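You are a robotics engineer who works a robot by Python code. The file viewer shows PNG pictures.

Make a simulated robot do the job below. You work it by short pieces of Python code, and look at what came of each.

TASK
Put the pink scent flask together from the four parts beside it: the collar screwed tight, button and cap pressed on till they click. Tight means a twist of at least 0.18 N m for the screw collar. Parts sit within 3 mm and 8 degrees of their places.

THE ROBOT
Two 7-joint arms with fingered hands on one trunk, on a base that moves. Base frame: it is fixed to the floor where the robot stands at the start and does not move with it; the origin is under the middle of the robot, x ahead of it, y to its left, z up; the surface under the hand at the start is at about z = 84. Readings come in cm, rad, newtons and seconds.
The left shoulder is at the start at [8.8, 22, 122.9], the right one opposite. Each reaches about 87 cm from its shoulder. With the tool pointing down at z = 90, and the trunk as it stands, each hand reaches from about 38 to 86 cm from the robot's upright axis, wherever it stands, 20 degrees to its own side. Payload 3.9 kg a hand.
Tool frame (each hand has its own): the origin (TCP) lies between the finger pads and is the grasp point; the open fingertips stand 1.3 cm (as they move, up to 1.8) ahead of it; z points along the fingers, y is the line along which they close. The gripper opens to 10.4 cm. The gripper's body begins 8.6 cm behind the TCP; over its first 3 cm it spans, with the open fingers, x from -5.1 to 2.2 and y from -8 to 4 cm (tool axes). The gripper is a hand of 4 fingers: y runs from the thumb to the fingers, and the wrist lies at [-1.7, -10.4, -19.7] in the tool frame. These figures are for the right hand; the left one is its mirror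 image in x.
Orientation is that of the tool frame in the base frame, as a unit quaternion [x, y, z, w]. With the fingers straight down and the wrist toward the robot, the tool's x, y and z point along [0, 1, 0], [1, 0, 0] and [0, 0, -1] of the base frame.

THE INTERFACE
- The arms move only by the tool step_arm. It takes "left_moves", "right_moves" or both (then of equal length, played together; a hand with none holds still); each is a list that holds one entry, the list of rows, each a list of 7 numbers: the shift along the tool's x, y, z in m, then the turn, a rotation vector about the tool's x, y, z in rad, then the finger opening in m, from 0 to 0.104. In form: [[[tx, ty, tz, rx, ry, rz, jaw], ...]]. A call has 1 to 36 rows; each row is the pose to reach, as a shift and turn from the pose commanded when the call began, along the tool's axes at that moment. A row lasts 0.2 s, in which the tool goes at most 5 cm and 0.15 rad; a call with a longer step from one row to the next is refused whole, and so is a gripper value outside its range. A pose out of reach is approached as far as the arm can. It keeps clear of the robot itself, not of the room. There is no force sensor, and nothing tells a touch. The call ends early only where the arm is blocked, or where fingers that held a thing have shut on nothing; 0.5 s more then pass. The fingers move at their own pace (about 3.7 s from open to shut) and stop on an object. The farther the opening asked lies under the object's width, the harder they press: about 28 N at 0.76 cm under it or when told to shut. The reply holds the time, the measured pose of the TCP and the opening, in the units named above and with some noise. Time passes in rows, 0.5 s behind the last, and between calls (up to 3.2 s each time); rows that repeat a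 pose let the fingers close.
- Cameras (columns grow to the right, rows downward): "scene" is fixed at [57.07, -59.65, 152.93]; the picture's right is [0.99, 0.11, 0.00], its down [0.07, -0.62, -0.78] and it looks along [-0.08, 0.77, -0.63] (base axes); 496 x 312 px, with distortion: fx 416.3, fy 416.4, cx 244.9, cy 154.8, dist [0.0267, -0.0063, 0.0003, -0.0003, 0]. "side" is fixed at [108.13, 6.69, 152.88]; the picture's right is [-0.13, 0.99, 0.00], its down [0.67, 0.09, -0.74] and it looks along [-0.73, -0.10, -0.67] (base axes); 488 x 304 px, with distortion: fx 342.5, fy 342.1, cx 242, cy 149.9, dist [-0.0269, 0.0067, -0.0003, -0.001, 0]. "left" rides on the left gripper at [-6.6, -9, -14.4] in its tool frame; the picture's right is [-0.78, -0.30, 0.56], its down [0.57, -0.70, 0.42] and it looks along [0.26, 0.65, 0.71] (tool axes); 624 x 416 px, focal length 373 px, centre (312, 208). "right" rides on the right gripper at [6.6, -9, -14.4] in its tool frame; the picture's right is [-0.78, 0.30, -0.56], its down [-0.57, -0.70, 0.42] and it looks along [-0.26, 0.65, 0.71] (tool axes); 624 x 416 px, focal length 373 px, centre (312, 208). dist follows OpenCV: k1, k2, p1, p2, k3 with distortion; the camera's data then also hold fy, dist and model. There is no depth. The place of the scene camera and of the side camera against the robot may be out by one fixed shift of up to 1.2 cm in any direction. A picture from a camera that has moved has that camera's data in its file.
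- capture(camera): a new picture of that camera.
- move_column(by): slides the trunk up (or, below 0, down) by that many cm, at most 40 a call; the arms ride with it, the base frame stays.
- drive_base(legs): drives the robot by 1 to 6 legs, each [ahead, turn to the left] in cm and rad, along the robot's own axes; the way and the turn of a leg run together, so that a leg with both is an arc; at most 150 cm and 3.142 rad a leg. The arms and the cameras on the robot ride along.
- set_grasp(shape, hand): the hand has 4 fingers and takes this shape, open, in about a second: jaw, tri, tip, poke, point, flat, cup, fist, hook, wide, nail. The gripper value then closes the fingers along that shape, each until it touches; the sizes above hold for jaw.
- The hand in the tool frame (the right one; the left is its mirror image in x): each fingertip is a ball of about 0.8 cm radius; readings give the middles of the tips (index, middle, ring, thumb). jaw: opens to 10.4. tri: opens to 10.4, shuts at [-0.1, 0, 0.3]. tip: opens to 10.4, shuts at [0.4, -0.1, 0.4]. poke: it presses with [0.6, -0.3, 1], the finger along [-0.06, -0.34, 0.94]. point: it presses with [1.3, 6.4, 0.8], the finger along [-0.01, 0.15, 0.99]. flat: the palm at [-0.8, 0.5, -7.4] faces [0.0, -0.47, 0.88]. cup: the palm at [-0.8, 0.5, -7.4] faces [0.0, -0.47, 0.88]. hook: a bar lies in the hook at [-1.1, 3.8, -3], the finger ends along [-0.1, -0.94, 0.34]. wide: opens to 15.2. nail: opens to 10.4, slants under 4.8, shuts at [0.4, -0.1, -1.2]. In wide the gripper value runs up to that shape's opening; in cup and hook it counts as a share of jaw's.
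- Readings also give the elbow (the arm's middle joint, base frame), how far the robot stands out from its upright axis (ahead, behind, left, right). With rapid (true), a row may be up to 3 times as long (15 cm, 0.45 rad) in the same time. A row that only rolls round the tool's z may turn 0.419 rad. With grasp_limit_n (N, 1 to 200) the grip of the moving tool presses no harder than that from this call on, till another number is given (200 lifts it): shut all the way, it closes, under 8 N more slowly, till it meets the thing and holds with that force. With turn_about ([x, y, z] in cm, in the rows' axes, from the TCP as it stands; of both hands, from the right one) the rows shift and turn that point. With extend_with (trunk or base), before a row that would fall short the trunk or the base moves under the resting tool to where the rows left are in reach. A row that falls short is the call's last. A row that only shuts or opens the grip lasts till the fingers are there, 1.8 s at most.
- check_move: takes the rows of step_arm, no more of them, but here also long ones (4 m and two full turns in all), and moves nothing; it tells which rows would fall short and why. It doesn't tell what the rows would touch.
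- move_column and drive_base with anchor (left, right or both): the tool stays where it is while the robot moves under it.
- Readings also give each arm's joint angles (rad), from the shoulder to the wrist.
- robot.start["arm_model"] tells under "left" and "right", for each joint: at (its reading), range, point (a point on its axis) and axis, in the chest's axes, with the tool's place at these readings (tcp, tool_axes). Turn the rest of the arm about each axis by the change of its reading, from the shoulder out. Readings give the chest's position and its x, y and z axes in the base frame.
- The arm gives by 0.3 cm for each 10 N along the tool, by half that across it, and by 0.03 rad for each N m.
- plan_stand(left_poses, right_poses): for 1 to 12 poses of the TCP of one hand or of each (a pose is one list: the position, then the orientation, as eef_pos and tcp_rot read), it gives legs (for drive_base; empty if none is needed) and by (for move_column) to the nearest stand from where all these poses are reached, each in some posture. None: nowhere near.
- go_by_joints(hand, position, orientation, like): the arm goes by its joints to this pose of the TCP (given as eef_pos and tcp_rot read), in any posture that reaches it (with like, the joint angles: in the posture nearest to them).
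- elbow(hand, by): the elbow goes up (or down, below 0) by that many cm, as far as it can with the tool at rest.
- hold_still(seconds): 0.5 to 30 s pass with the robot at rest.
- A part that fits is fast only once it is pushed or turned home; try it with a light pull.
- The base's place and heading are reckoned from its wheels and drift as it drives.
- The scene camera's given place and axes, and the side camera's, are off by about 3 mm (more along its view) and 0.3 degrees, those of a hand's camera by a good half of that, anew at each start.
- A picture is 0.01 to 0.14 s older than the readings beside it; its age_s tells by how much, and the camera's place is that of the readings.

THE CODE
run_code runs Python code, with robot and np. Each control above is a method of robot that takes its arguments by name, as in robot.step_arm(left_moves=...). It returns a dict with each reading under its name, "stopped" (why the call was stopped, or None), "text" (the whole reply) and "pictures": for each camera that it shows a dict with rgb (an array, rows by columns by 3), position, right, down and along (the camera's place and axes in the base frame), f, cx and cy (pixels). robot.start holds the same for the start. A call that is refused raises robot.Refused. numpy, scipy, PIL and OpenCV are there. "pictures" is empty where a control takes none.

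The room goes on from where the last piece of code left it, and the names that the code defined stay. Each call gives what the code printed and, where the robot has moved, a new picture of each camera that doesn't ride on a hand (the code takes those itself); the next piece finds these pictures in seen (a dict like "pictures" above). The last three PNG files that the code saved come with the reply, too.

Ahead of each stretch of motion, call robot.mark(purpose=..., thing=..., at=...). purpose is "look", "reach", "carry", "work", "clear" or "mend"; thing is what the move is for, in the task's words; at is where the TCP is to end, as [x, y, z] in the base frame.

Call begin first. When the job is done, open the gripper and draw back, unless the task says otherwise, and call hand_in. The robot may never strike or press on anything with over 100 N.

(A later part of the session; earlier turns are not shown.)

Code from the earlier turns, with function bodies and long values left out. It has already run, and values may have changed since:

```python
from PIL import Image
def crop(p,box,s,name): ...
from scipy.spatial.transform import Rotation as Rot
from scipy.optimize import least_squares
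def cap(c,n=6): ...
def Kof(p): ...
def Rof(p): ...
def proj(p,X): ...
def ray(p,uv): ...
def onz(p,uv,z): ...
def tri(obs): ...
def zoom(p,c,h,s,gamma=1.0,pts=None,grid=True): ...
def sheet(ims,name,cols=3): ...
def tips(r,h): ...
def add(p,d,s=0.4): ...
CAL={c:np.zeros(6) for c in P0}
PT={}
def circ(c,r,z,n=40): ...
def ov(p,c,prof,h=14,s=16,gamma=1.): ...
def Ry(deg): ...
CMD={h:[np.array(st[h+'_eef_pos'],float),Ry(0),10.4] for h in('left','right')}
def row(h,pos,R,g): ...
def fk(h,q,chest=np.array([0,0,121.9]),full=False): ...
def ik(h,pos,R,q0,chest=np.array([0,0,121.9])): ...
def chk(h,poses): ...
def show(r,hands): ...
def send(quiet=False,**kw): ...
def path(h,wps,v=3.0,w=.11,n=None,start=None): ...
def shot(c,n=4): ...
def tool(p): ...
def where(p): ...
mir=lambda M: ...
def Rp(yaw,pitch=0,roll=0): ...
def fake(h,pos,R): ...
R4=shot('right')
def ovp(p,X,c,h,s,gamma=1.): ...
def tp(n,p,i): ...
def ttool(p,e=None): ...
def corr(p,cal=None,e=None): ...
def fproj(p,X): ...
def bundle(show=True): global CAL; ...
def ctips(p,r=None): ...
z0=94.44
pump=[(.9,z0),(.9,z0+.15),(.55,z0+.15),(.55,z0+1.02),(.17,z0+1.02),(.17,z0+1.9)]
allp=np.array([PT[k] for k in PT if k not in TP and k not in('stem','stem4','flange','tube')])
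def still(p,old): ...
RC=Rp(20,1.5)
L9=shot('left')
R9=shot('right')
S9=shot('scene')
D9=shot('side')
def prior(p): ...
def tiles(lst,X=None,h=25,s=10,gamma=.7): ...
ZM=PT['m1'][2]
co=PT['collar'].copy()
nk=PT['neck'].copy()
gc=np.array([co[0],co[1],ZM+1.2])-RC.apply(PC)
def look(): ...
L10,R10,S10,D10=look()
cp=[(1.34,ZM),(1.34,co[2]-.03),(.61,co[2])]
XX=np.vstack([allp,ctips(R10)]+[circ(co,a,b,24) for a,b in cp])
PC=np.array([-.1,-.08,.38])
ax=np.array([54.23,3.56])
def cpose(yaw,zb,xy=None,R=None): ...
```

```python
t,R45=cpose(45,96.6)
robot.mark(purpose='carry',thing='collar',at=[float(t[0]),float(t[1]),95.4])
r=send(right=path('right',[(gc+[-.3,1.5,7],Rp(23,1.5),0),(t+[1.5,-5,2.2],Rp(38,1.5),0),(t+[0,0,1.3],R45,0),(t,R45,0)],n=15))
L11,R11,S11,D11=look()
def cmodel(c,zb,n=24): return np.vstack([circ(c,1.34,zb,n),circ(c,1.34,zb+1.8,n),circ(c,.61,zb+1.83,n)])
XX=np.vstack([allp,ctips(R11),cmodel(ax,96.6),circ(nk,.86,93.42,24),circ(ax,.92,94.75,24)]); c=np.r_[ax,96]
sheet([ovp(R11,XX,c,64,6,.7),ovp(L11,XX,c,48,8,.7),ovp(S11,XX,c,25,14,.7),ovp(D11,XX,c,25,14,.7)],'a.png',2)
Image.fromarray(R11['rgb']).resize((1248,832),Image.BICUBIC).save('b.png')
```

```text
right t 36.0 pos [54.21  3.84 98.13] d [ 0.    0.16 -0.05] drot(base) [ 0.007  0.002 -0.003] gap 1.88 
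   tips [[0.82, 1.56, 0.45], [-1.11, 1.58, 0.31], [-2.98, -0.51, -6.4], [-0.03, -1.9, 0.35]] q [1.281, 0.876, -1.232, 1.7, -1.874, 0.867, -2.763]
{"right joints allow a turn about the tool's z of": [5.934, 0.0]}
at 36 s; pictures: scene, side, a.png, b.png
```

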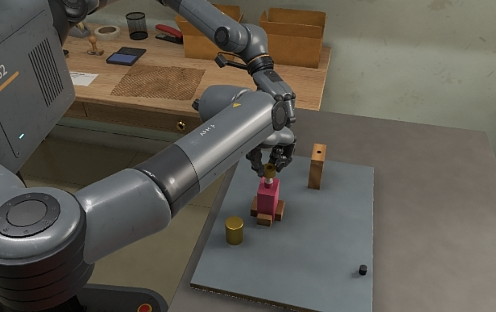

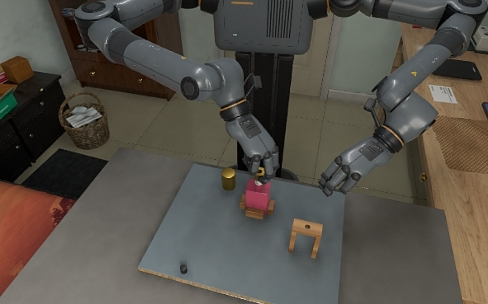

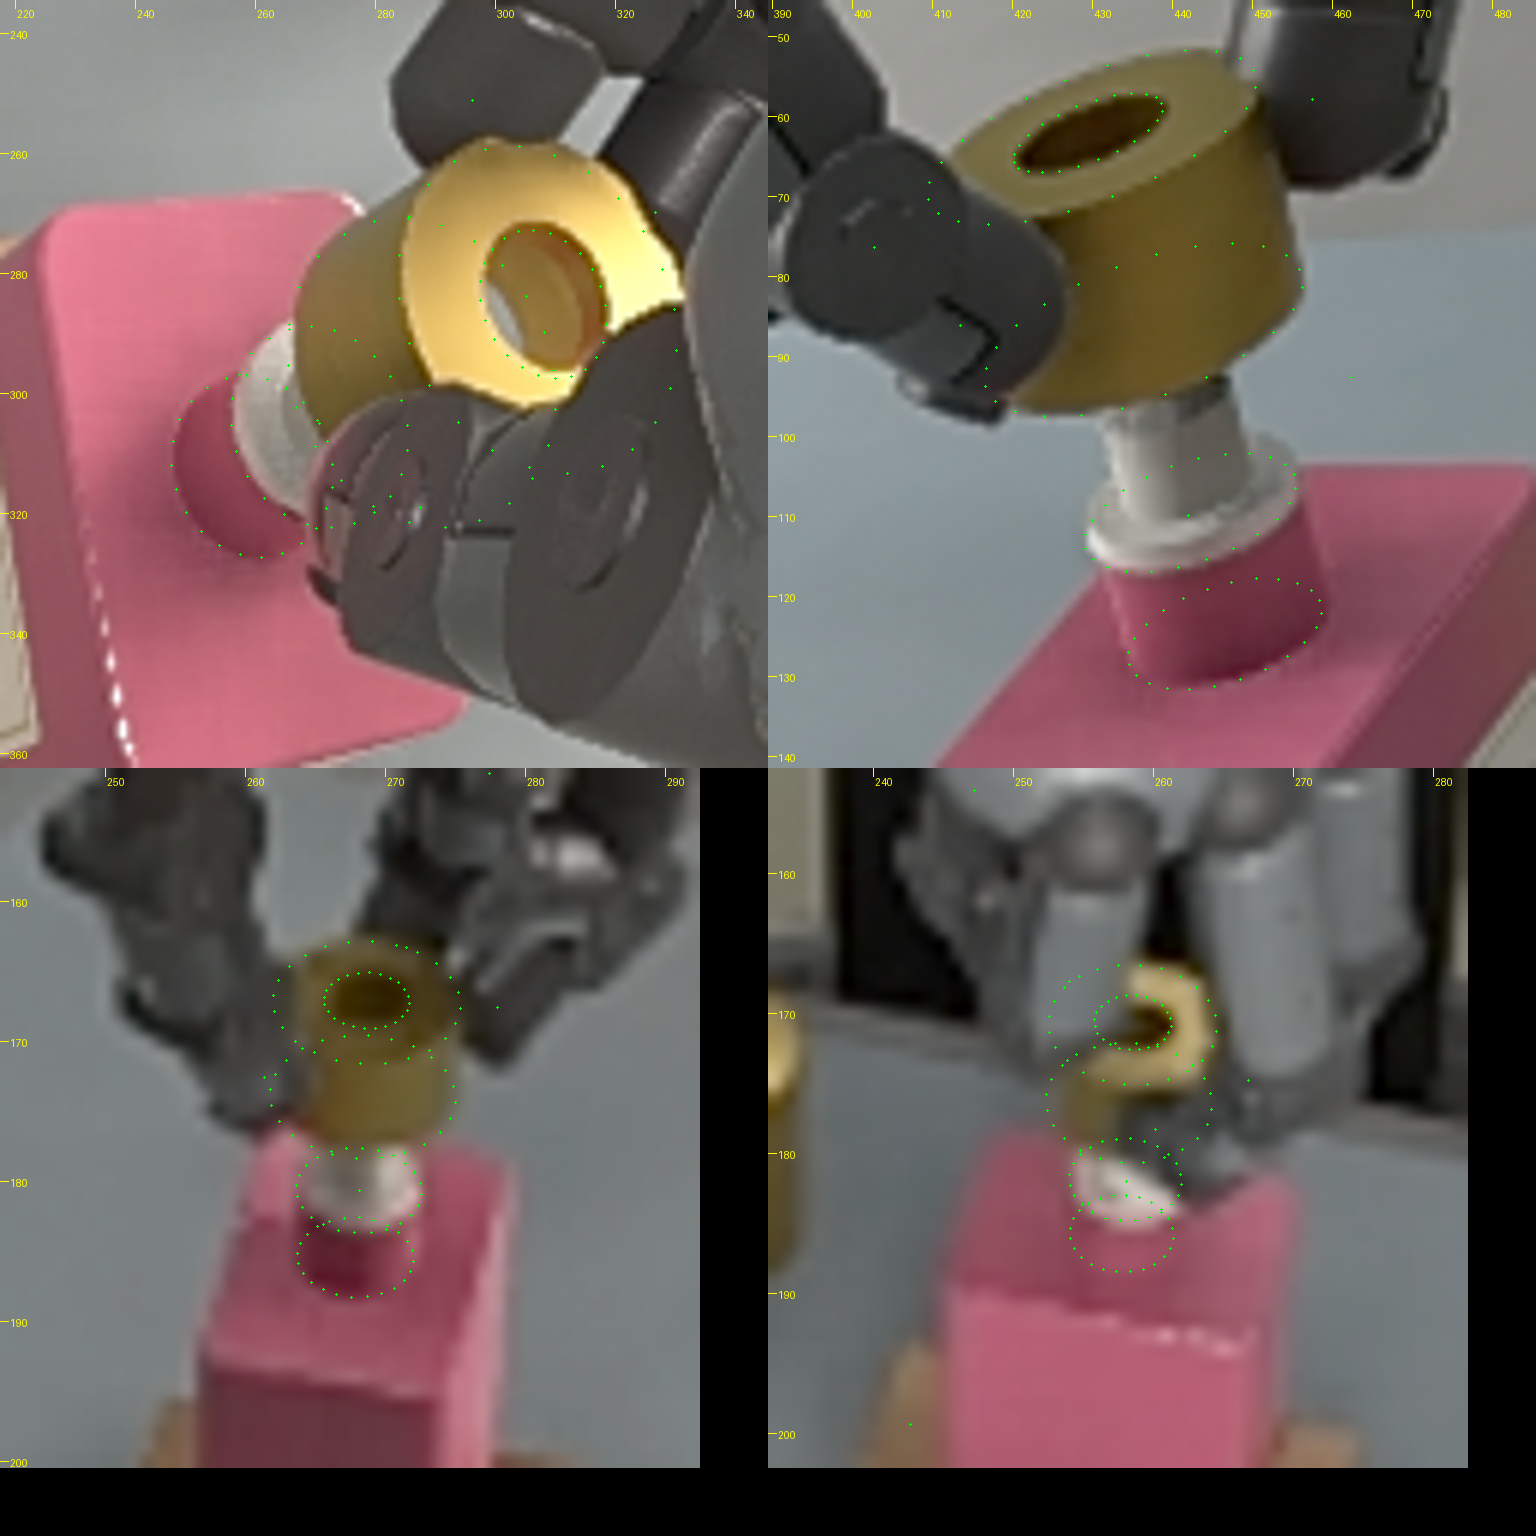

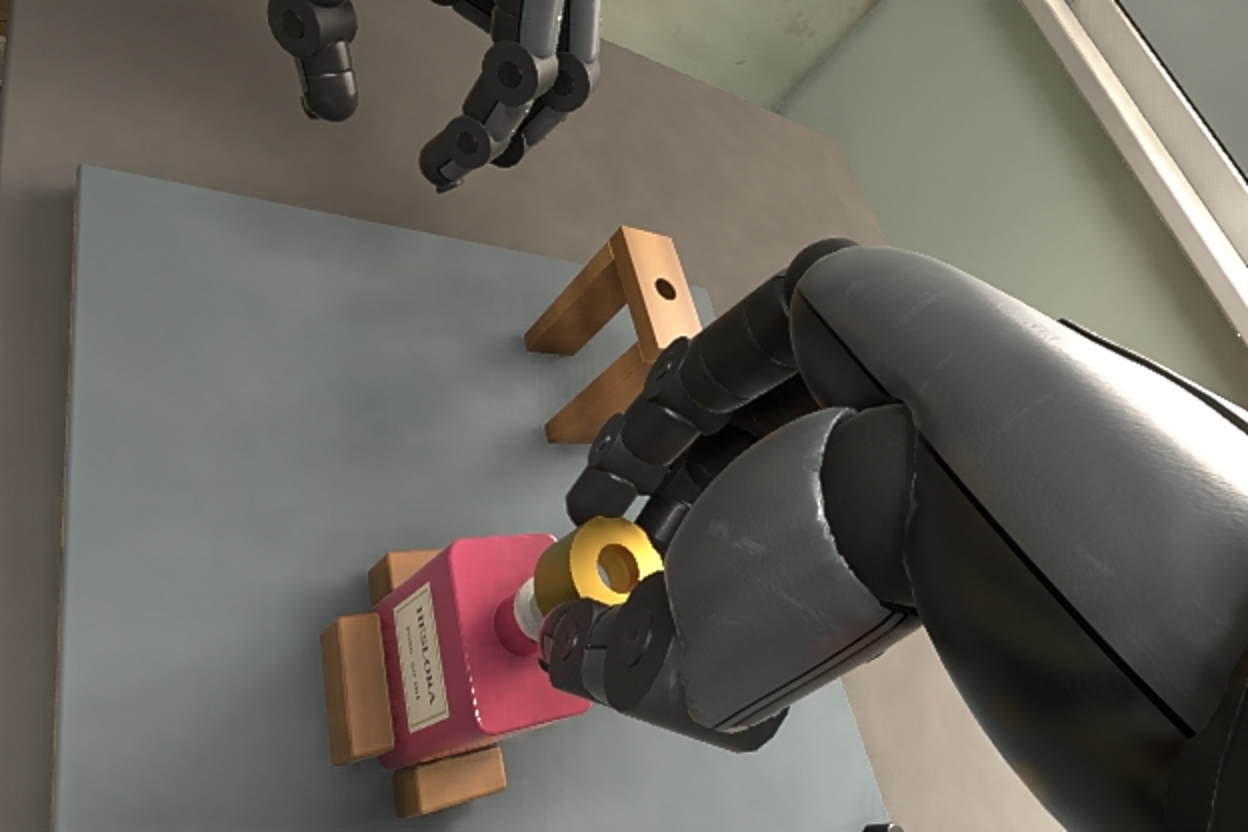

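```python
ax2=ax+[-.01,-.03]
t,_=cpose(45,93.72,ax2)
r=send(right=path('right',[(t,R45,0)],n=8))
L12,R12,S12,D12=look()
def view(pics,zb,name='a.png',xy=None):
    l,rr,s,d=pics; xy=ax if xy is None else xy
    XX=np.vstack([allp,ctips(rr),cmodel(xy,zb),circ(ax,.55,95.85,16),circ(ax,.17,96.73,8)]); c=np.r_[ax,94.8]
    sheet([ovp(rr,XX,c,64,6,.7),ovp(l,XX,c,38,10,.7),ovp(s,XX,c,20,12,.7),ovp(d,XX,c,20,12,.7)],name,2)
view((L12,R12,S12,D12),93.72)
```

```text
right t 37.8 pos [54.1   3.68 95.77] d [-0.1   0.03  0.47] drot(base) [ 0.007 -0.003 -0.003] gap 1.91 
   tips [[0.82, 1.56, 0.45], [-1.11, 1.58, 0.31], [-2.98, -0.51, -6.4], [-0.03, -1.9, 0.35]] q [1.248, 0.857, -1.255, 1.681, -1.916, 0.827, -2.759]
{"right joints allow a turn about the tool's z of": [5.934, 0.0]}
at 38 s; pictures: scene, side, a.png
```

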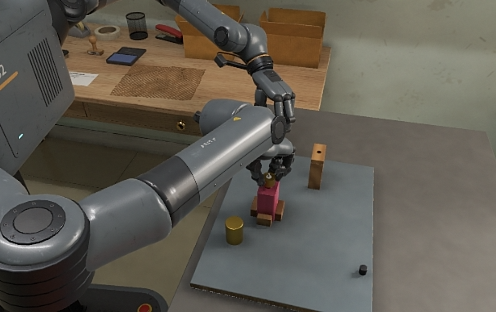

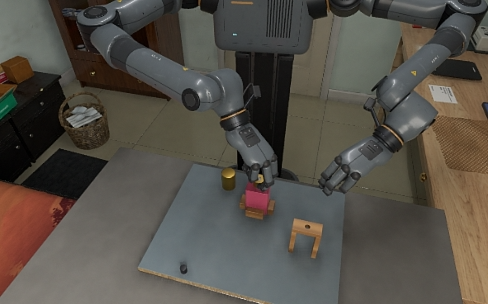

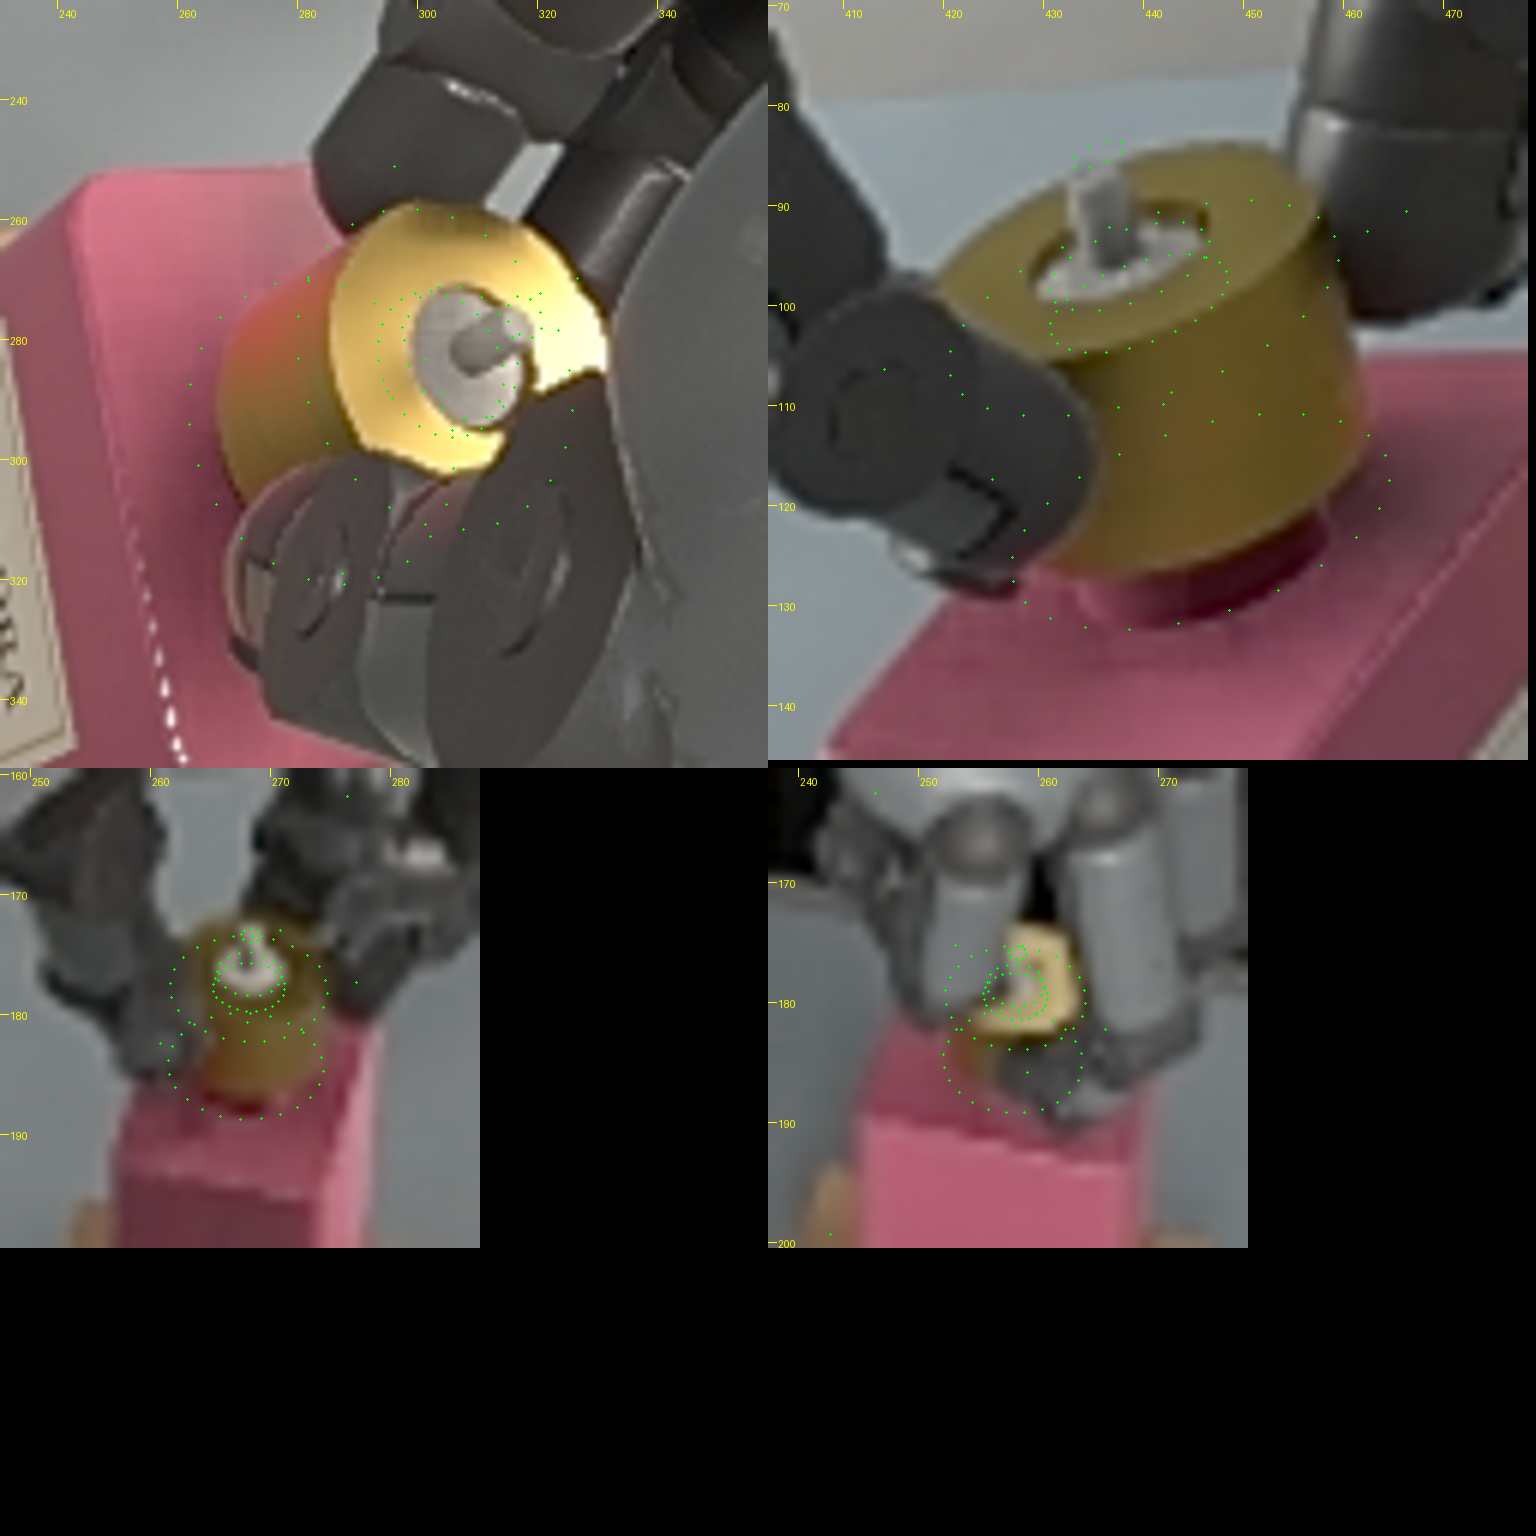

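```python
def intool(p,uv,z):
    q=corr(p); a,R=ttool(p); o=R.inv().apply(q['position']-a); v=R.inv().apply(ray(q,uv)); return o+v*(z-o[2])/v[2]
print(intool(R11,(308.2,283.8),-.25))
def stroke(y0,y1,zb0,zb1,g,pitch=1.5,n=None,xy=None,w=.145):
    a=.15; n=n or int(np.ceil(abs(np.radians(y1-y0))/w/(1-a))); t=np.arange(1,n+1)/n
    u=np.where(t<a,t*t/(2*a),np.where(t>1-a,1-a-(1-t)**2/(2*a),t-a/2))/(1-a)
    return [cpose(0,zb0+(zb1-zb0)*s,xy,Rp(y0+(y1-y0)*s,pitch))+(g,) for s in u]
ps=stroke(45,-120,93.88,93.75,0,xy=ax2)
a=robot.check_move(right_moves=[[row('right',*p) for p in ps]]); print(a['text'])
assert 'every row' in a['text']
robot.mark(purpose='work',thing='collar',at=[float(v) for v in ps[-1][0]])
r=send(right=ps)
P13=look(); view(P13,93.95)
```

```text
[-0.12  -0.101 -0.25 ]
every row is in reach
right fingertips at the last pose, as now bent (base frame): [[54.1, 1.6, 95.0], [52.4, 2.6, 95.1], [51.9, 5.5, 101.8], [55.1, 5.0, 95.0]]
right t 42.8 pos [54.33  3.31 95.66] d [ 0.06 -0.11  0.33] drot(base) [-0.001 -0.009  0.002] gap 1.87 
   tips [[0.8, 1.48, 0.36], [-1.11, 1.58, 0.31], [-2.95, -0.47, -6.43], [-0.03, -1.9, 0.35]] q [1.616, 0.049, -1.604, 0.534, -1.492, 2.014, -0.307]
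{"right joints allow a turn about the tool's z of": [3.491, -2.967]}
at 43 s; pictures: scene, side, a.png
```

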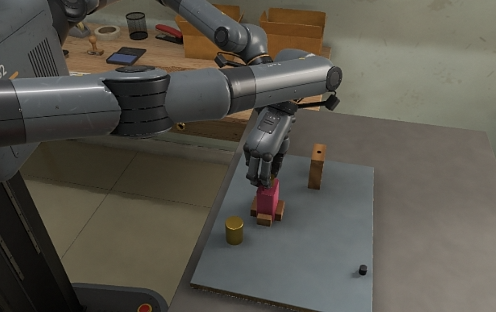

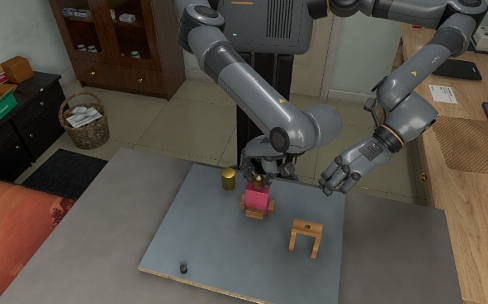

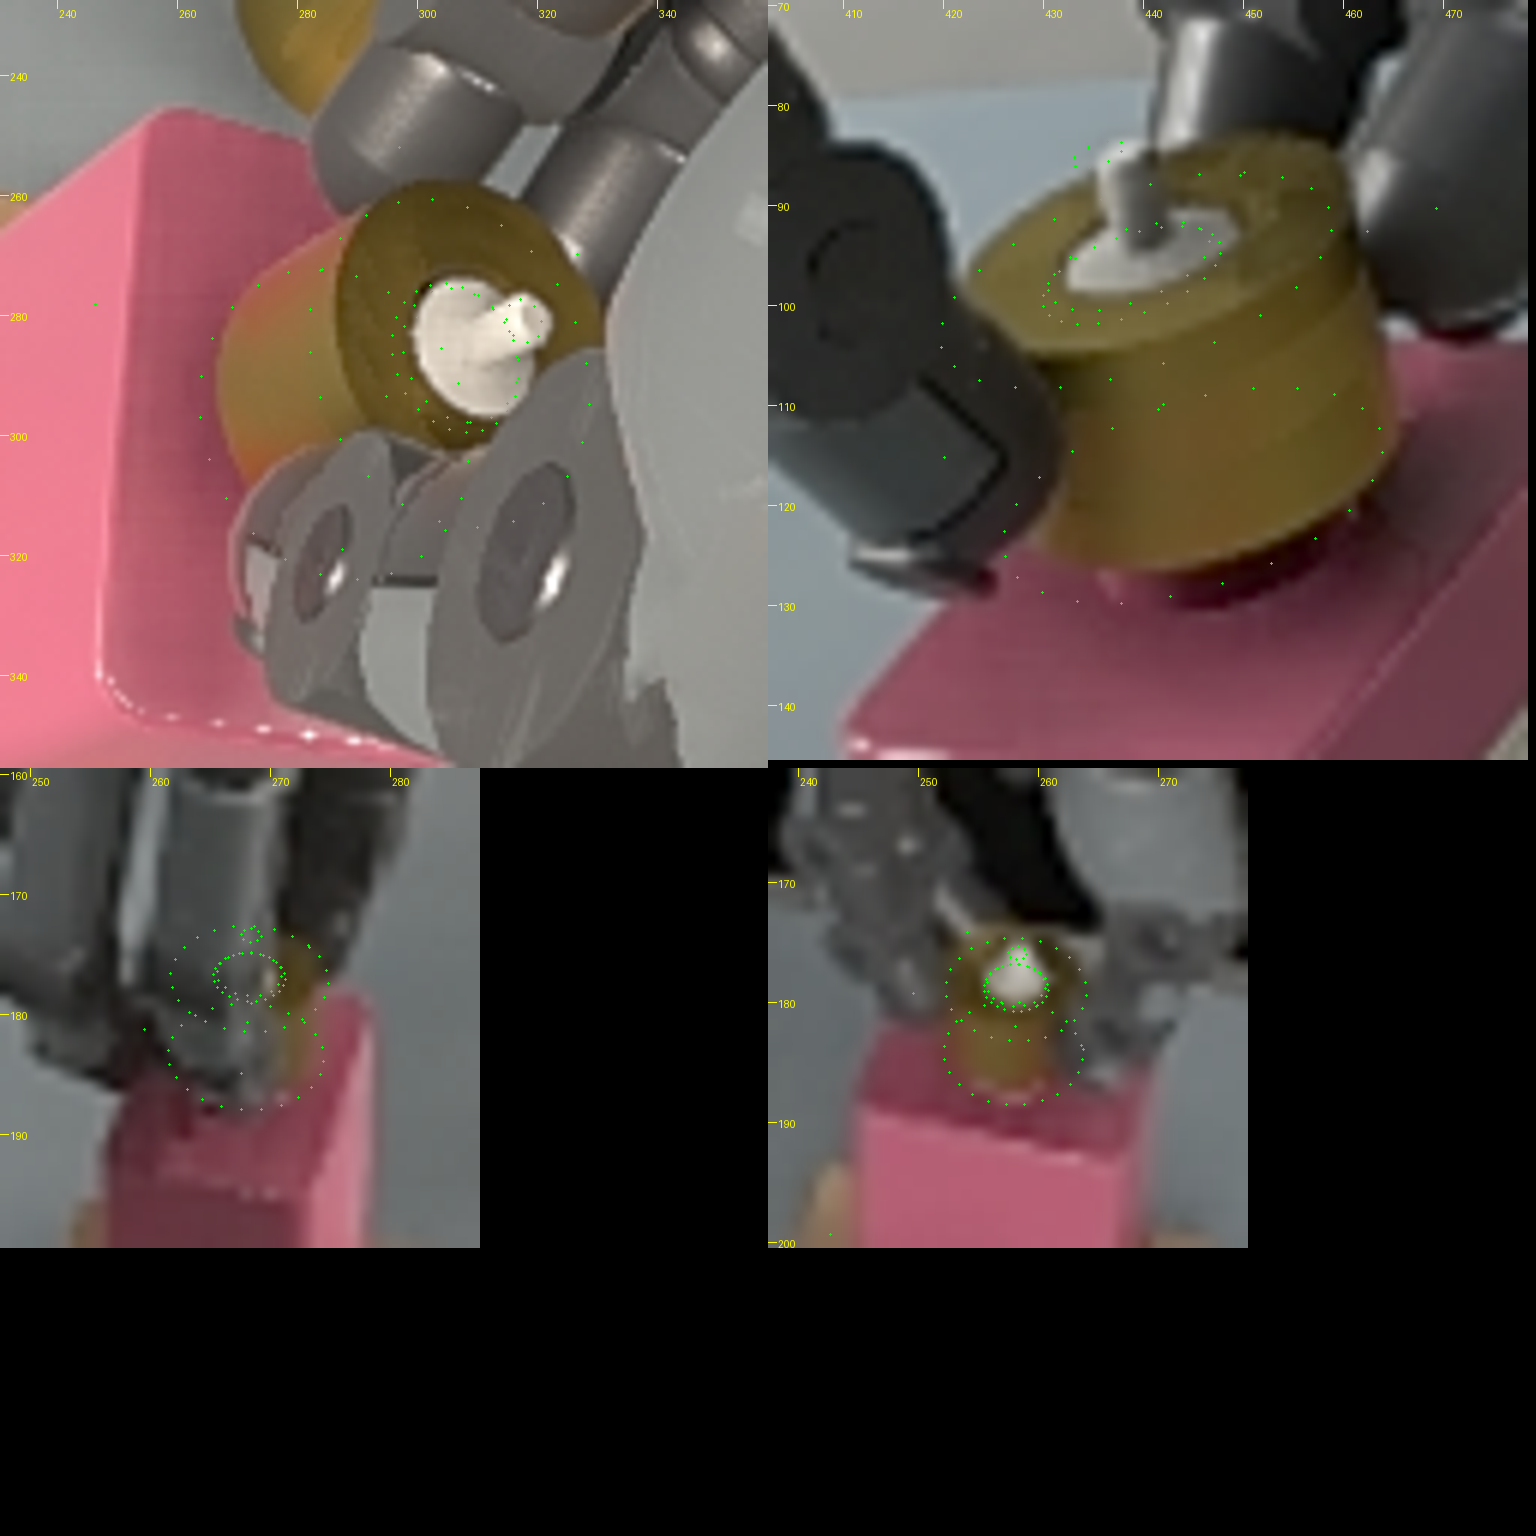

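```python
PC=np.array([-.12,-.08,.38])
def back(y0,y1,zb,xy,g=4.2):
    pm=np.array([xy[0],xy[1],zb+1.58]); n=int(np.ceil(abs(np.radians(y1-y0))/.26/.8)); a=.2; t=np.arange(1,n+1)/n
    u=np.where(t<a,t*t/(2*a),np.where(t>1-a,1-a-(1-t)**2/(2*a),t-a/2))/(1-a)
    p0,R0,_=CMD['right']; p0=np.r_[p0[:2],pm[2]-.1]
    ps=[(p0,R0,0),(p0,R0,g)]+[(pm,Ry(y0+(y1-y0)*s),g) for s in u]
    pe,Re=cpose(0,zb,xy,Ry(y1)); ps[-1]=(pe,Re,3.6)
    return ps
ps=back(-120,46,94.0,ax2)
a=robot.check_move(right_moves=[[row('right',*p) for p in ps]]); print(a['text'])
assert 'every row' in a['text']
r=send(right=ps)
P14=look(); view(P14,94.0)
```

```text
every row is in reach
right fingertips at the last pose, as now bent (base frame): [[54.6, 5.3, 95.2], [56.0, 4.0, 95.3], [56.0, 1.3, 102.0], [52.8, 2.3, 95.3]]
right t 47.4 pos [54.22  3.63 95.67] d [ 0.03 -0.04  0.09] drot(base) [ 0.001 -0.003 -0.001] gap 3.52 
   tips [[0.95, 2.34, 0.47], [-1.04, 2.5, 0.45], [-3.04, -0.66, -5.53], [-0.03, -2.44, 0.19]] q [1.676, 0.853, -1.77, 1.653, -1.632, 0.543, -2.7]
{"right joints allow a turn about the tool's z of": [6.109, 0.0]}
at 47 s; pictures: scene, side, a.png
```

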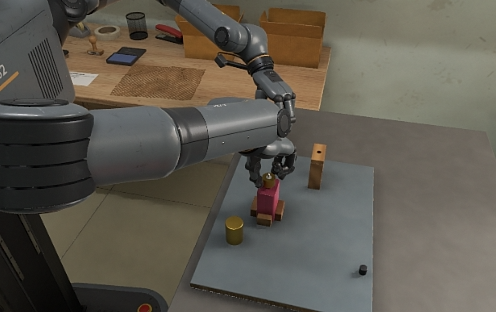

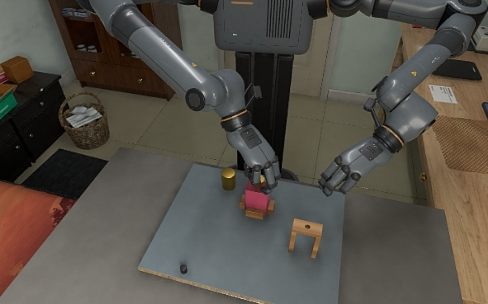

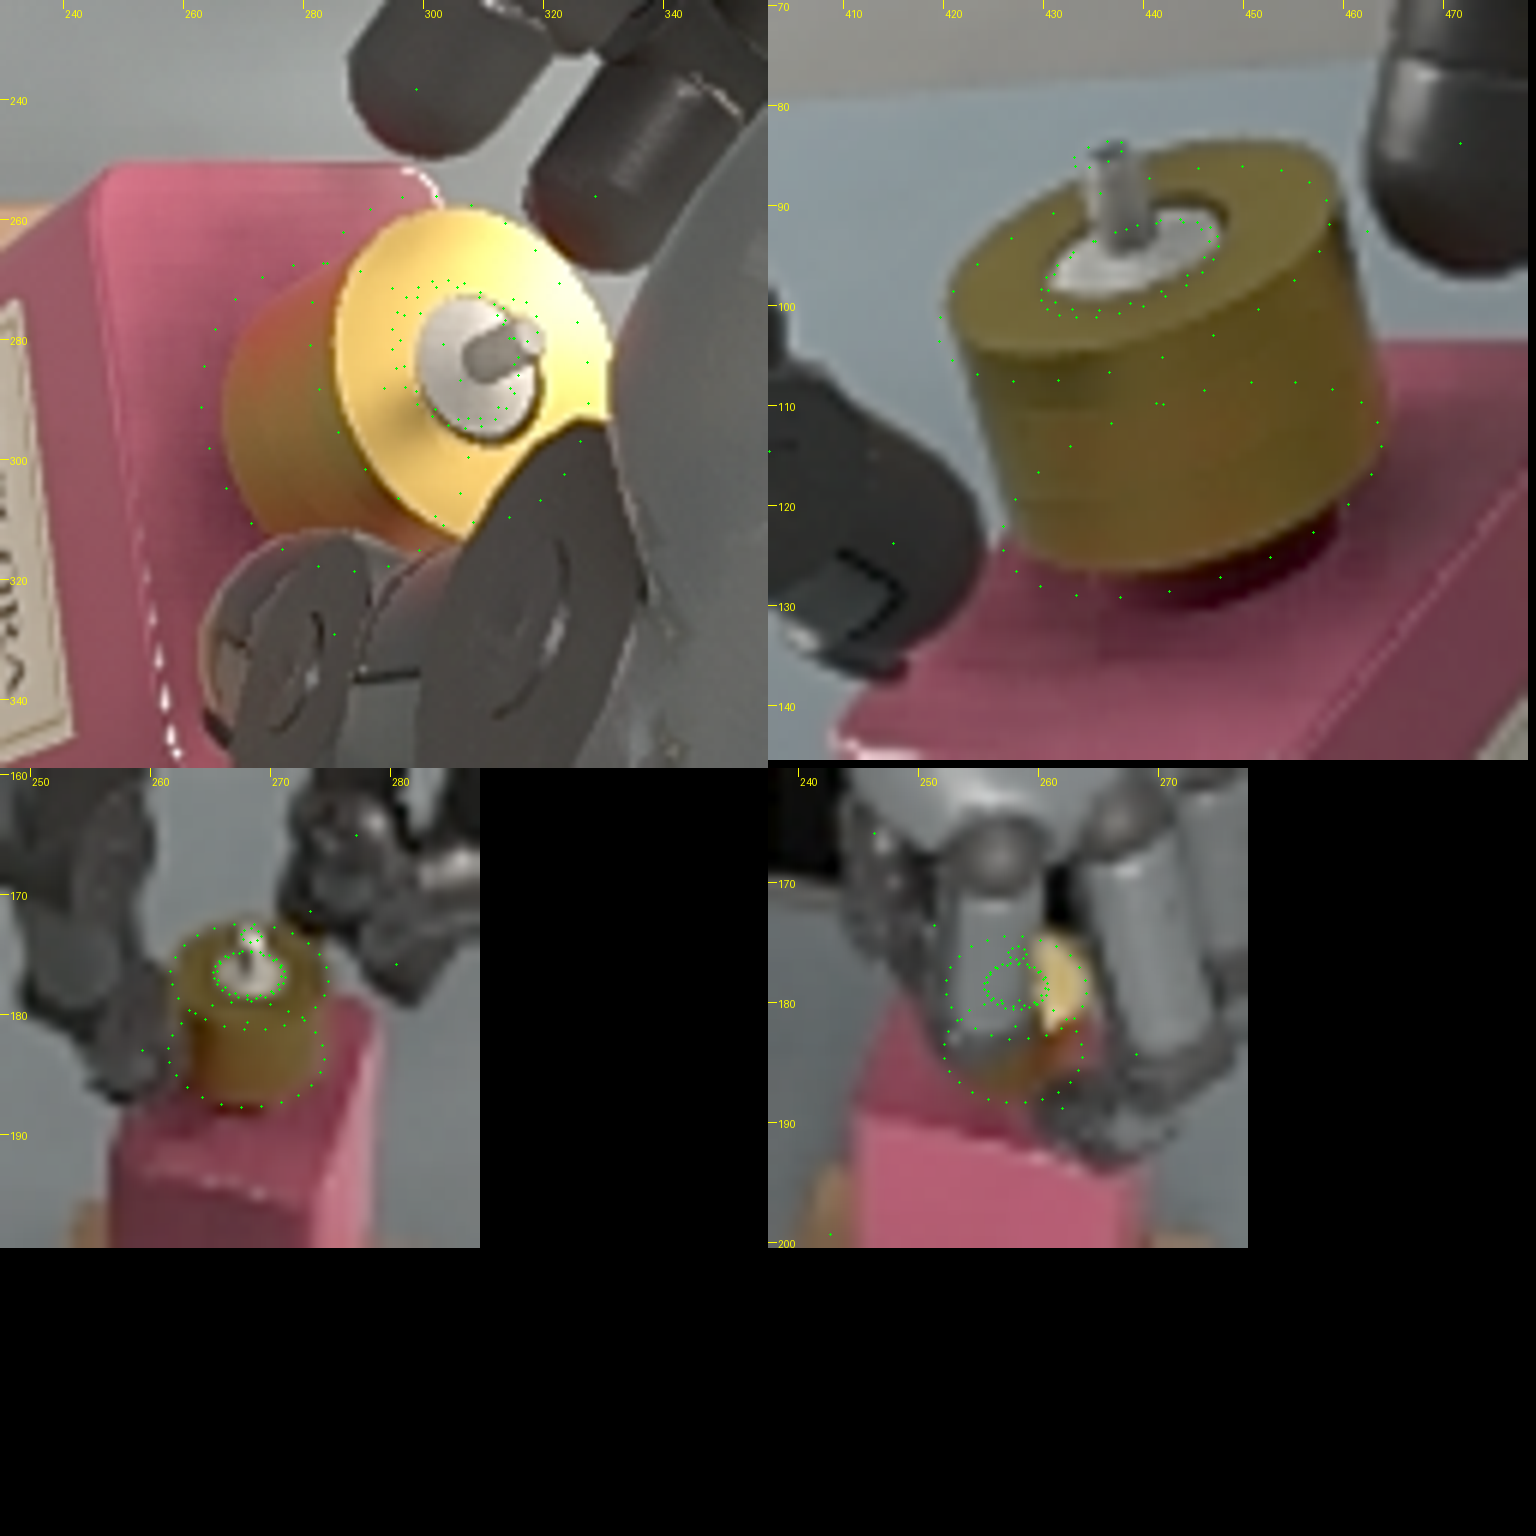

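```python
ax2=np.array([54.21,3.5])
def turn(y0,y1,zb,dz,f,xy=None):
    xy=ax2 if xy is None else xy
    p,R=cpose(0,zb,xy,Ry(y0))
    ps=[(p,R,3.0),(p,R,0),(p,R,0)]+stroke(y0,y1,zb-.1,zb-.12-dz,0,pitch=0,xy=xy)
    a=robot.check_move(right_moves=[[row('right',*p) for p in ps]]); assert 'every row' in a['text'],a['text']
    return send(right=ps,grasp_limit_n=f)
r=turn(46,-120,94.0,.12,12)
P15=look()
def cmp(lst,name='a.png'):
    sheet([zoom(p[0],(442,108),32,8,gamma=.7) for p in lst]+[zoom(p[1],(297,287),51,5,gamma=.7) for p in lst],name,len(lst))
cmp([P13,P14,P15])
```

```text
right t 54.2 pos [54.25  3.34 95.53] d [-0.02 -0.03  0.19] drot(base) [ 0.001 -0.003 -0.005] gap 1.94 
   tips [[0.8, 1.44, 0.41], [-1.1, 1.63, 0.44], [-3.09, -0.41, -6.39], [0.0, -2.02, 0.27]] q [1.628, 0.082, -1.648, 0.585, -1.426, 1.977, -0.281]
{"right joints allow a turn about the tool's z of": [3.142, -2.793]}
at 54 s; pictures: scene, side, a.png
```

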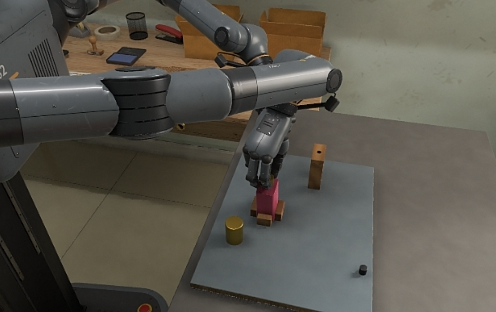

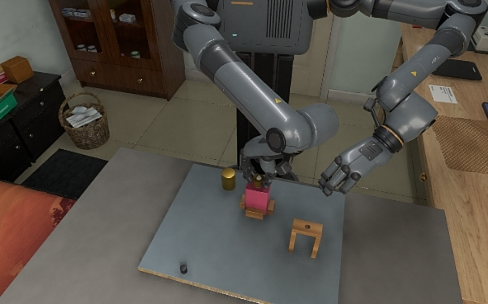

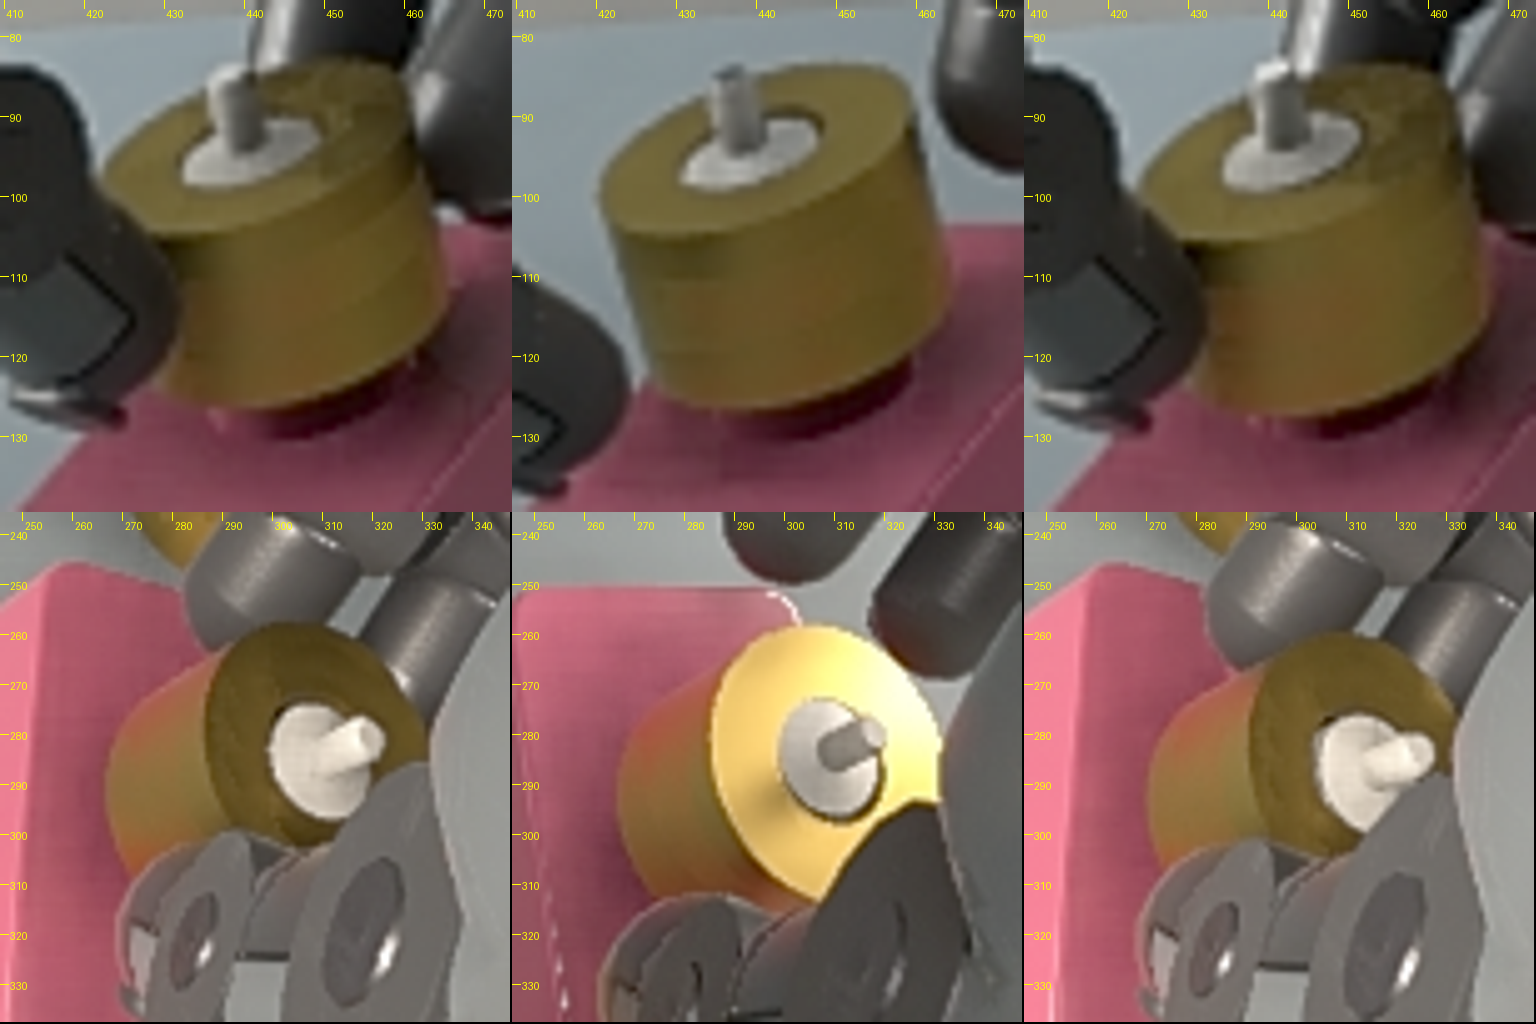

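```python
from scipy.ndimage import map_coordinates, gaussian_filter
def edgepts(p,uv,nrm,w=2.5,ch=None):
    im=np.sqrt(np.maximum(p['fl'],0))*16
    s=np.arange(-w,w+.01,.125); out=[];st_=[]
    for a,n in zip(uv,nrm):
        tg=np.array([-n[1],n[0]]); pr=0
        for o in(-.7,0,.7):
            q=a+s[:,None]*n+o*tg
            pr=pr+np.stack([map_coordinates(im[...,c],[q[:,1],q[:,0]],order=1) for c in range(3)],1)/3
        g=np.linalg.norm(gaussian_filter(np.gradient(pr,axis=0),(4,0)),axis=1); i=np.argmax(g)
        out.append(a+s[i]*n); st_.append(g[i]*8 if 1<i<len(s)-2 else 0)
    return np.array(out),np.array(st_)
def arc(q,c,r,z,a0,a1,n=10):
    az=np.arctan2(*(q['position'][:2]-ax)[::-1]); a=az+np.radians(np.linspace(a0,a1,n))
    f=lambda a: fproj(q,np.c_[c[0]+r*np.cos(a),c[1]+r*np.sin(a),np.full(n,z)])
    uv=f(a); t=f(a+.01)-uv; t/=np.linalg.norm(t,axis=1)[:,None]; return uv,np.c_[t[:,1],-t[:,0]]
def fit2d(p,arcs,sh=(0,0),w=2.):
    """image shift of a set of arcs (r,z,a0,a1) about the axis"""
    q=corr(p); A=[arc(q,ax,*a) for a in arcs]; uv=np.vstack([a[0] for a in A]); nr=np.vstack([a[1] for a in A]); sh=np.array(sh,float)
    for it in range(4):
        e,s=edgepts(p,uv+sh,nr,w); k=s>3
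        sh=least_squares(lambda d:((e-uv-d)*nr).sum(1)[k],sh,loss='cauchy',f_scale=.3).x
    return sh,uv+sh
def gapm(p,sh0,zb,sh1=None):
    q=corr(p); dz=fproj(q,np.r_[ax,94.])-fproj(q,np.r_[ax,93.])
    c,u1=fit2d(p,[(1.34,zb,-25,80,14),(1.34,zb+1.8,-25,70,10),(1.34,zb+1.8,120,170,6),(1.34,zb+1.8,205,250,6)],sh0)
    n,u2=fit2d(p,[(.86,93.42,0,50,10)],c if sh1 is None else sh1,w=1.5); n[0]=c[0]
    e,s=edgepts(p,*[v+o for v,o in zip(arc(q,ax,.86,93.42,0,50),(c,0))],1.6); uv,nr=arc(q,ax,.86,93.42,0,50); k=s>2
    d=np.median((((e-uv-c)*nr).sum(1)/(nr@dz))[k]) if k.any() else np.nan
    print('shift',c,'collar bottom over shoulder %.3f'%(zb-93.42-d)); return zoom(p,(442,108),32,8,gamma=.7,pts=np.vstack([u1,e[k]]))
sheet([gapm(L12,(0,0),94.12),gapm(P13[0],(2,-1),94.03),gapm(P14[0],(.5,-1),94.03),gapm(P15[0],(4,-1),93.95)],'a.png',2)
```

```text
shift [-0.589 -0.715] collar bottom over shoulder 0.814
shift [ 2.593 -2.414] collar bottom over shoulder 0.705
shift [ 0.962 -2.297] collar bottom over shoulder nan
shift [ 4.256 -2.135] collar bottom over shoulder 0.598
at 54 s; pictures: a.png
```

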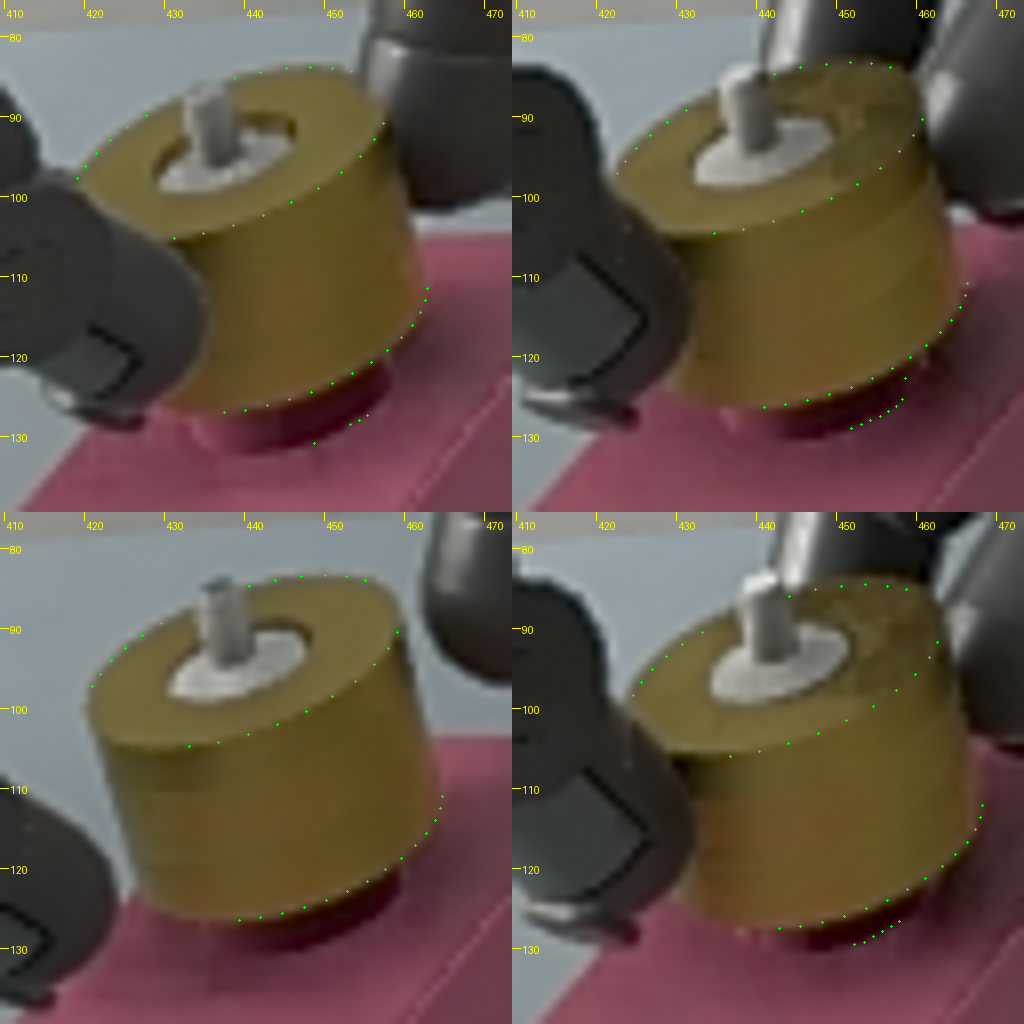

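```python
PC=np.array([-.19,-.1,.38]); ax2=np.array([54.24,3.52])
def cycle(zb,f,y1=-120,dz=.11):
    y0=np.degrees(np.arctan2(*CMD['right'][1].apply([0,1,0])[1::-1]))
    ps=back(y0,46,zb,ax2)[1:]
    a=robot.check_move(right_moves=[[row('right',*p) for p in ps]]); assert 'every row' in a['text'],a['text']
    r=send(right=ps); A=look(); assert not r['stopped']
    r=turn(46,y1,zb,dz,f); return A,look()
P16,P17=cycle(93.98,12)
sheet([gapm(P16[0],(1,-2),93.95),gapm(P17[0],(2.5,-2),93.84)],'b.png',2)
cmp([P15,P16,P17])
```

```text
right t 57.6 pos [54.3   3.63 95.71] d [ 0.13 -0.09  0.15] drot(base) [ 0.001 -0.003  0.002] gap 3.61 
   tips [[0.87, 2.46, 0.27], [-1.06, 2.38, 0.35], [-2.96, -0.66, -5.42], [0.0, -2.4, 0.29]] q [1.696, 0.852, -1.791, 1.655, -1.607, 0.529, -2.709]
{"right joints allow a turn about the tool's z of": [6.109, 0.0]}
right t 64.3 pos [54.21  3.33 95.57] d [-0.14 -0.01  0.24] drot(base) [-0.004 -0.001 -0.002] gap 1.93 
   tips [[0.84, 1.51, 0.37], [-1.07, 1.67, 0.38], [-3.03, -0.42, -6.48], [0.07, -1.87, 0.29]] q [1.641, 0.075, -1.672, 0.576, -1.403, 1.976, -0.29]
{"right joints allow a turn about the tool's z of": [3.142, -2.793]}
shift [-0.283 -1.714] collar bottom over shoulder 0.626
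shift [ 3.966 -2.64 ] collar bottom over shoulder 0.359
at 64 s; pictures: scene, side, b.png, a.png
```

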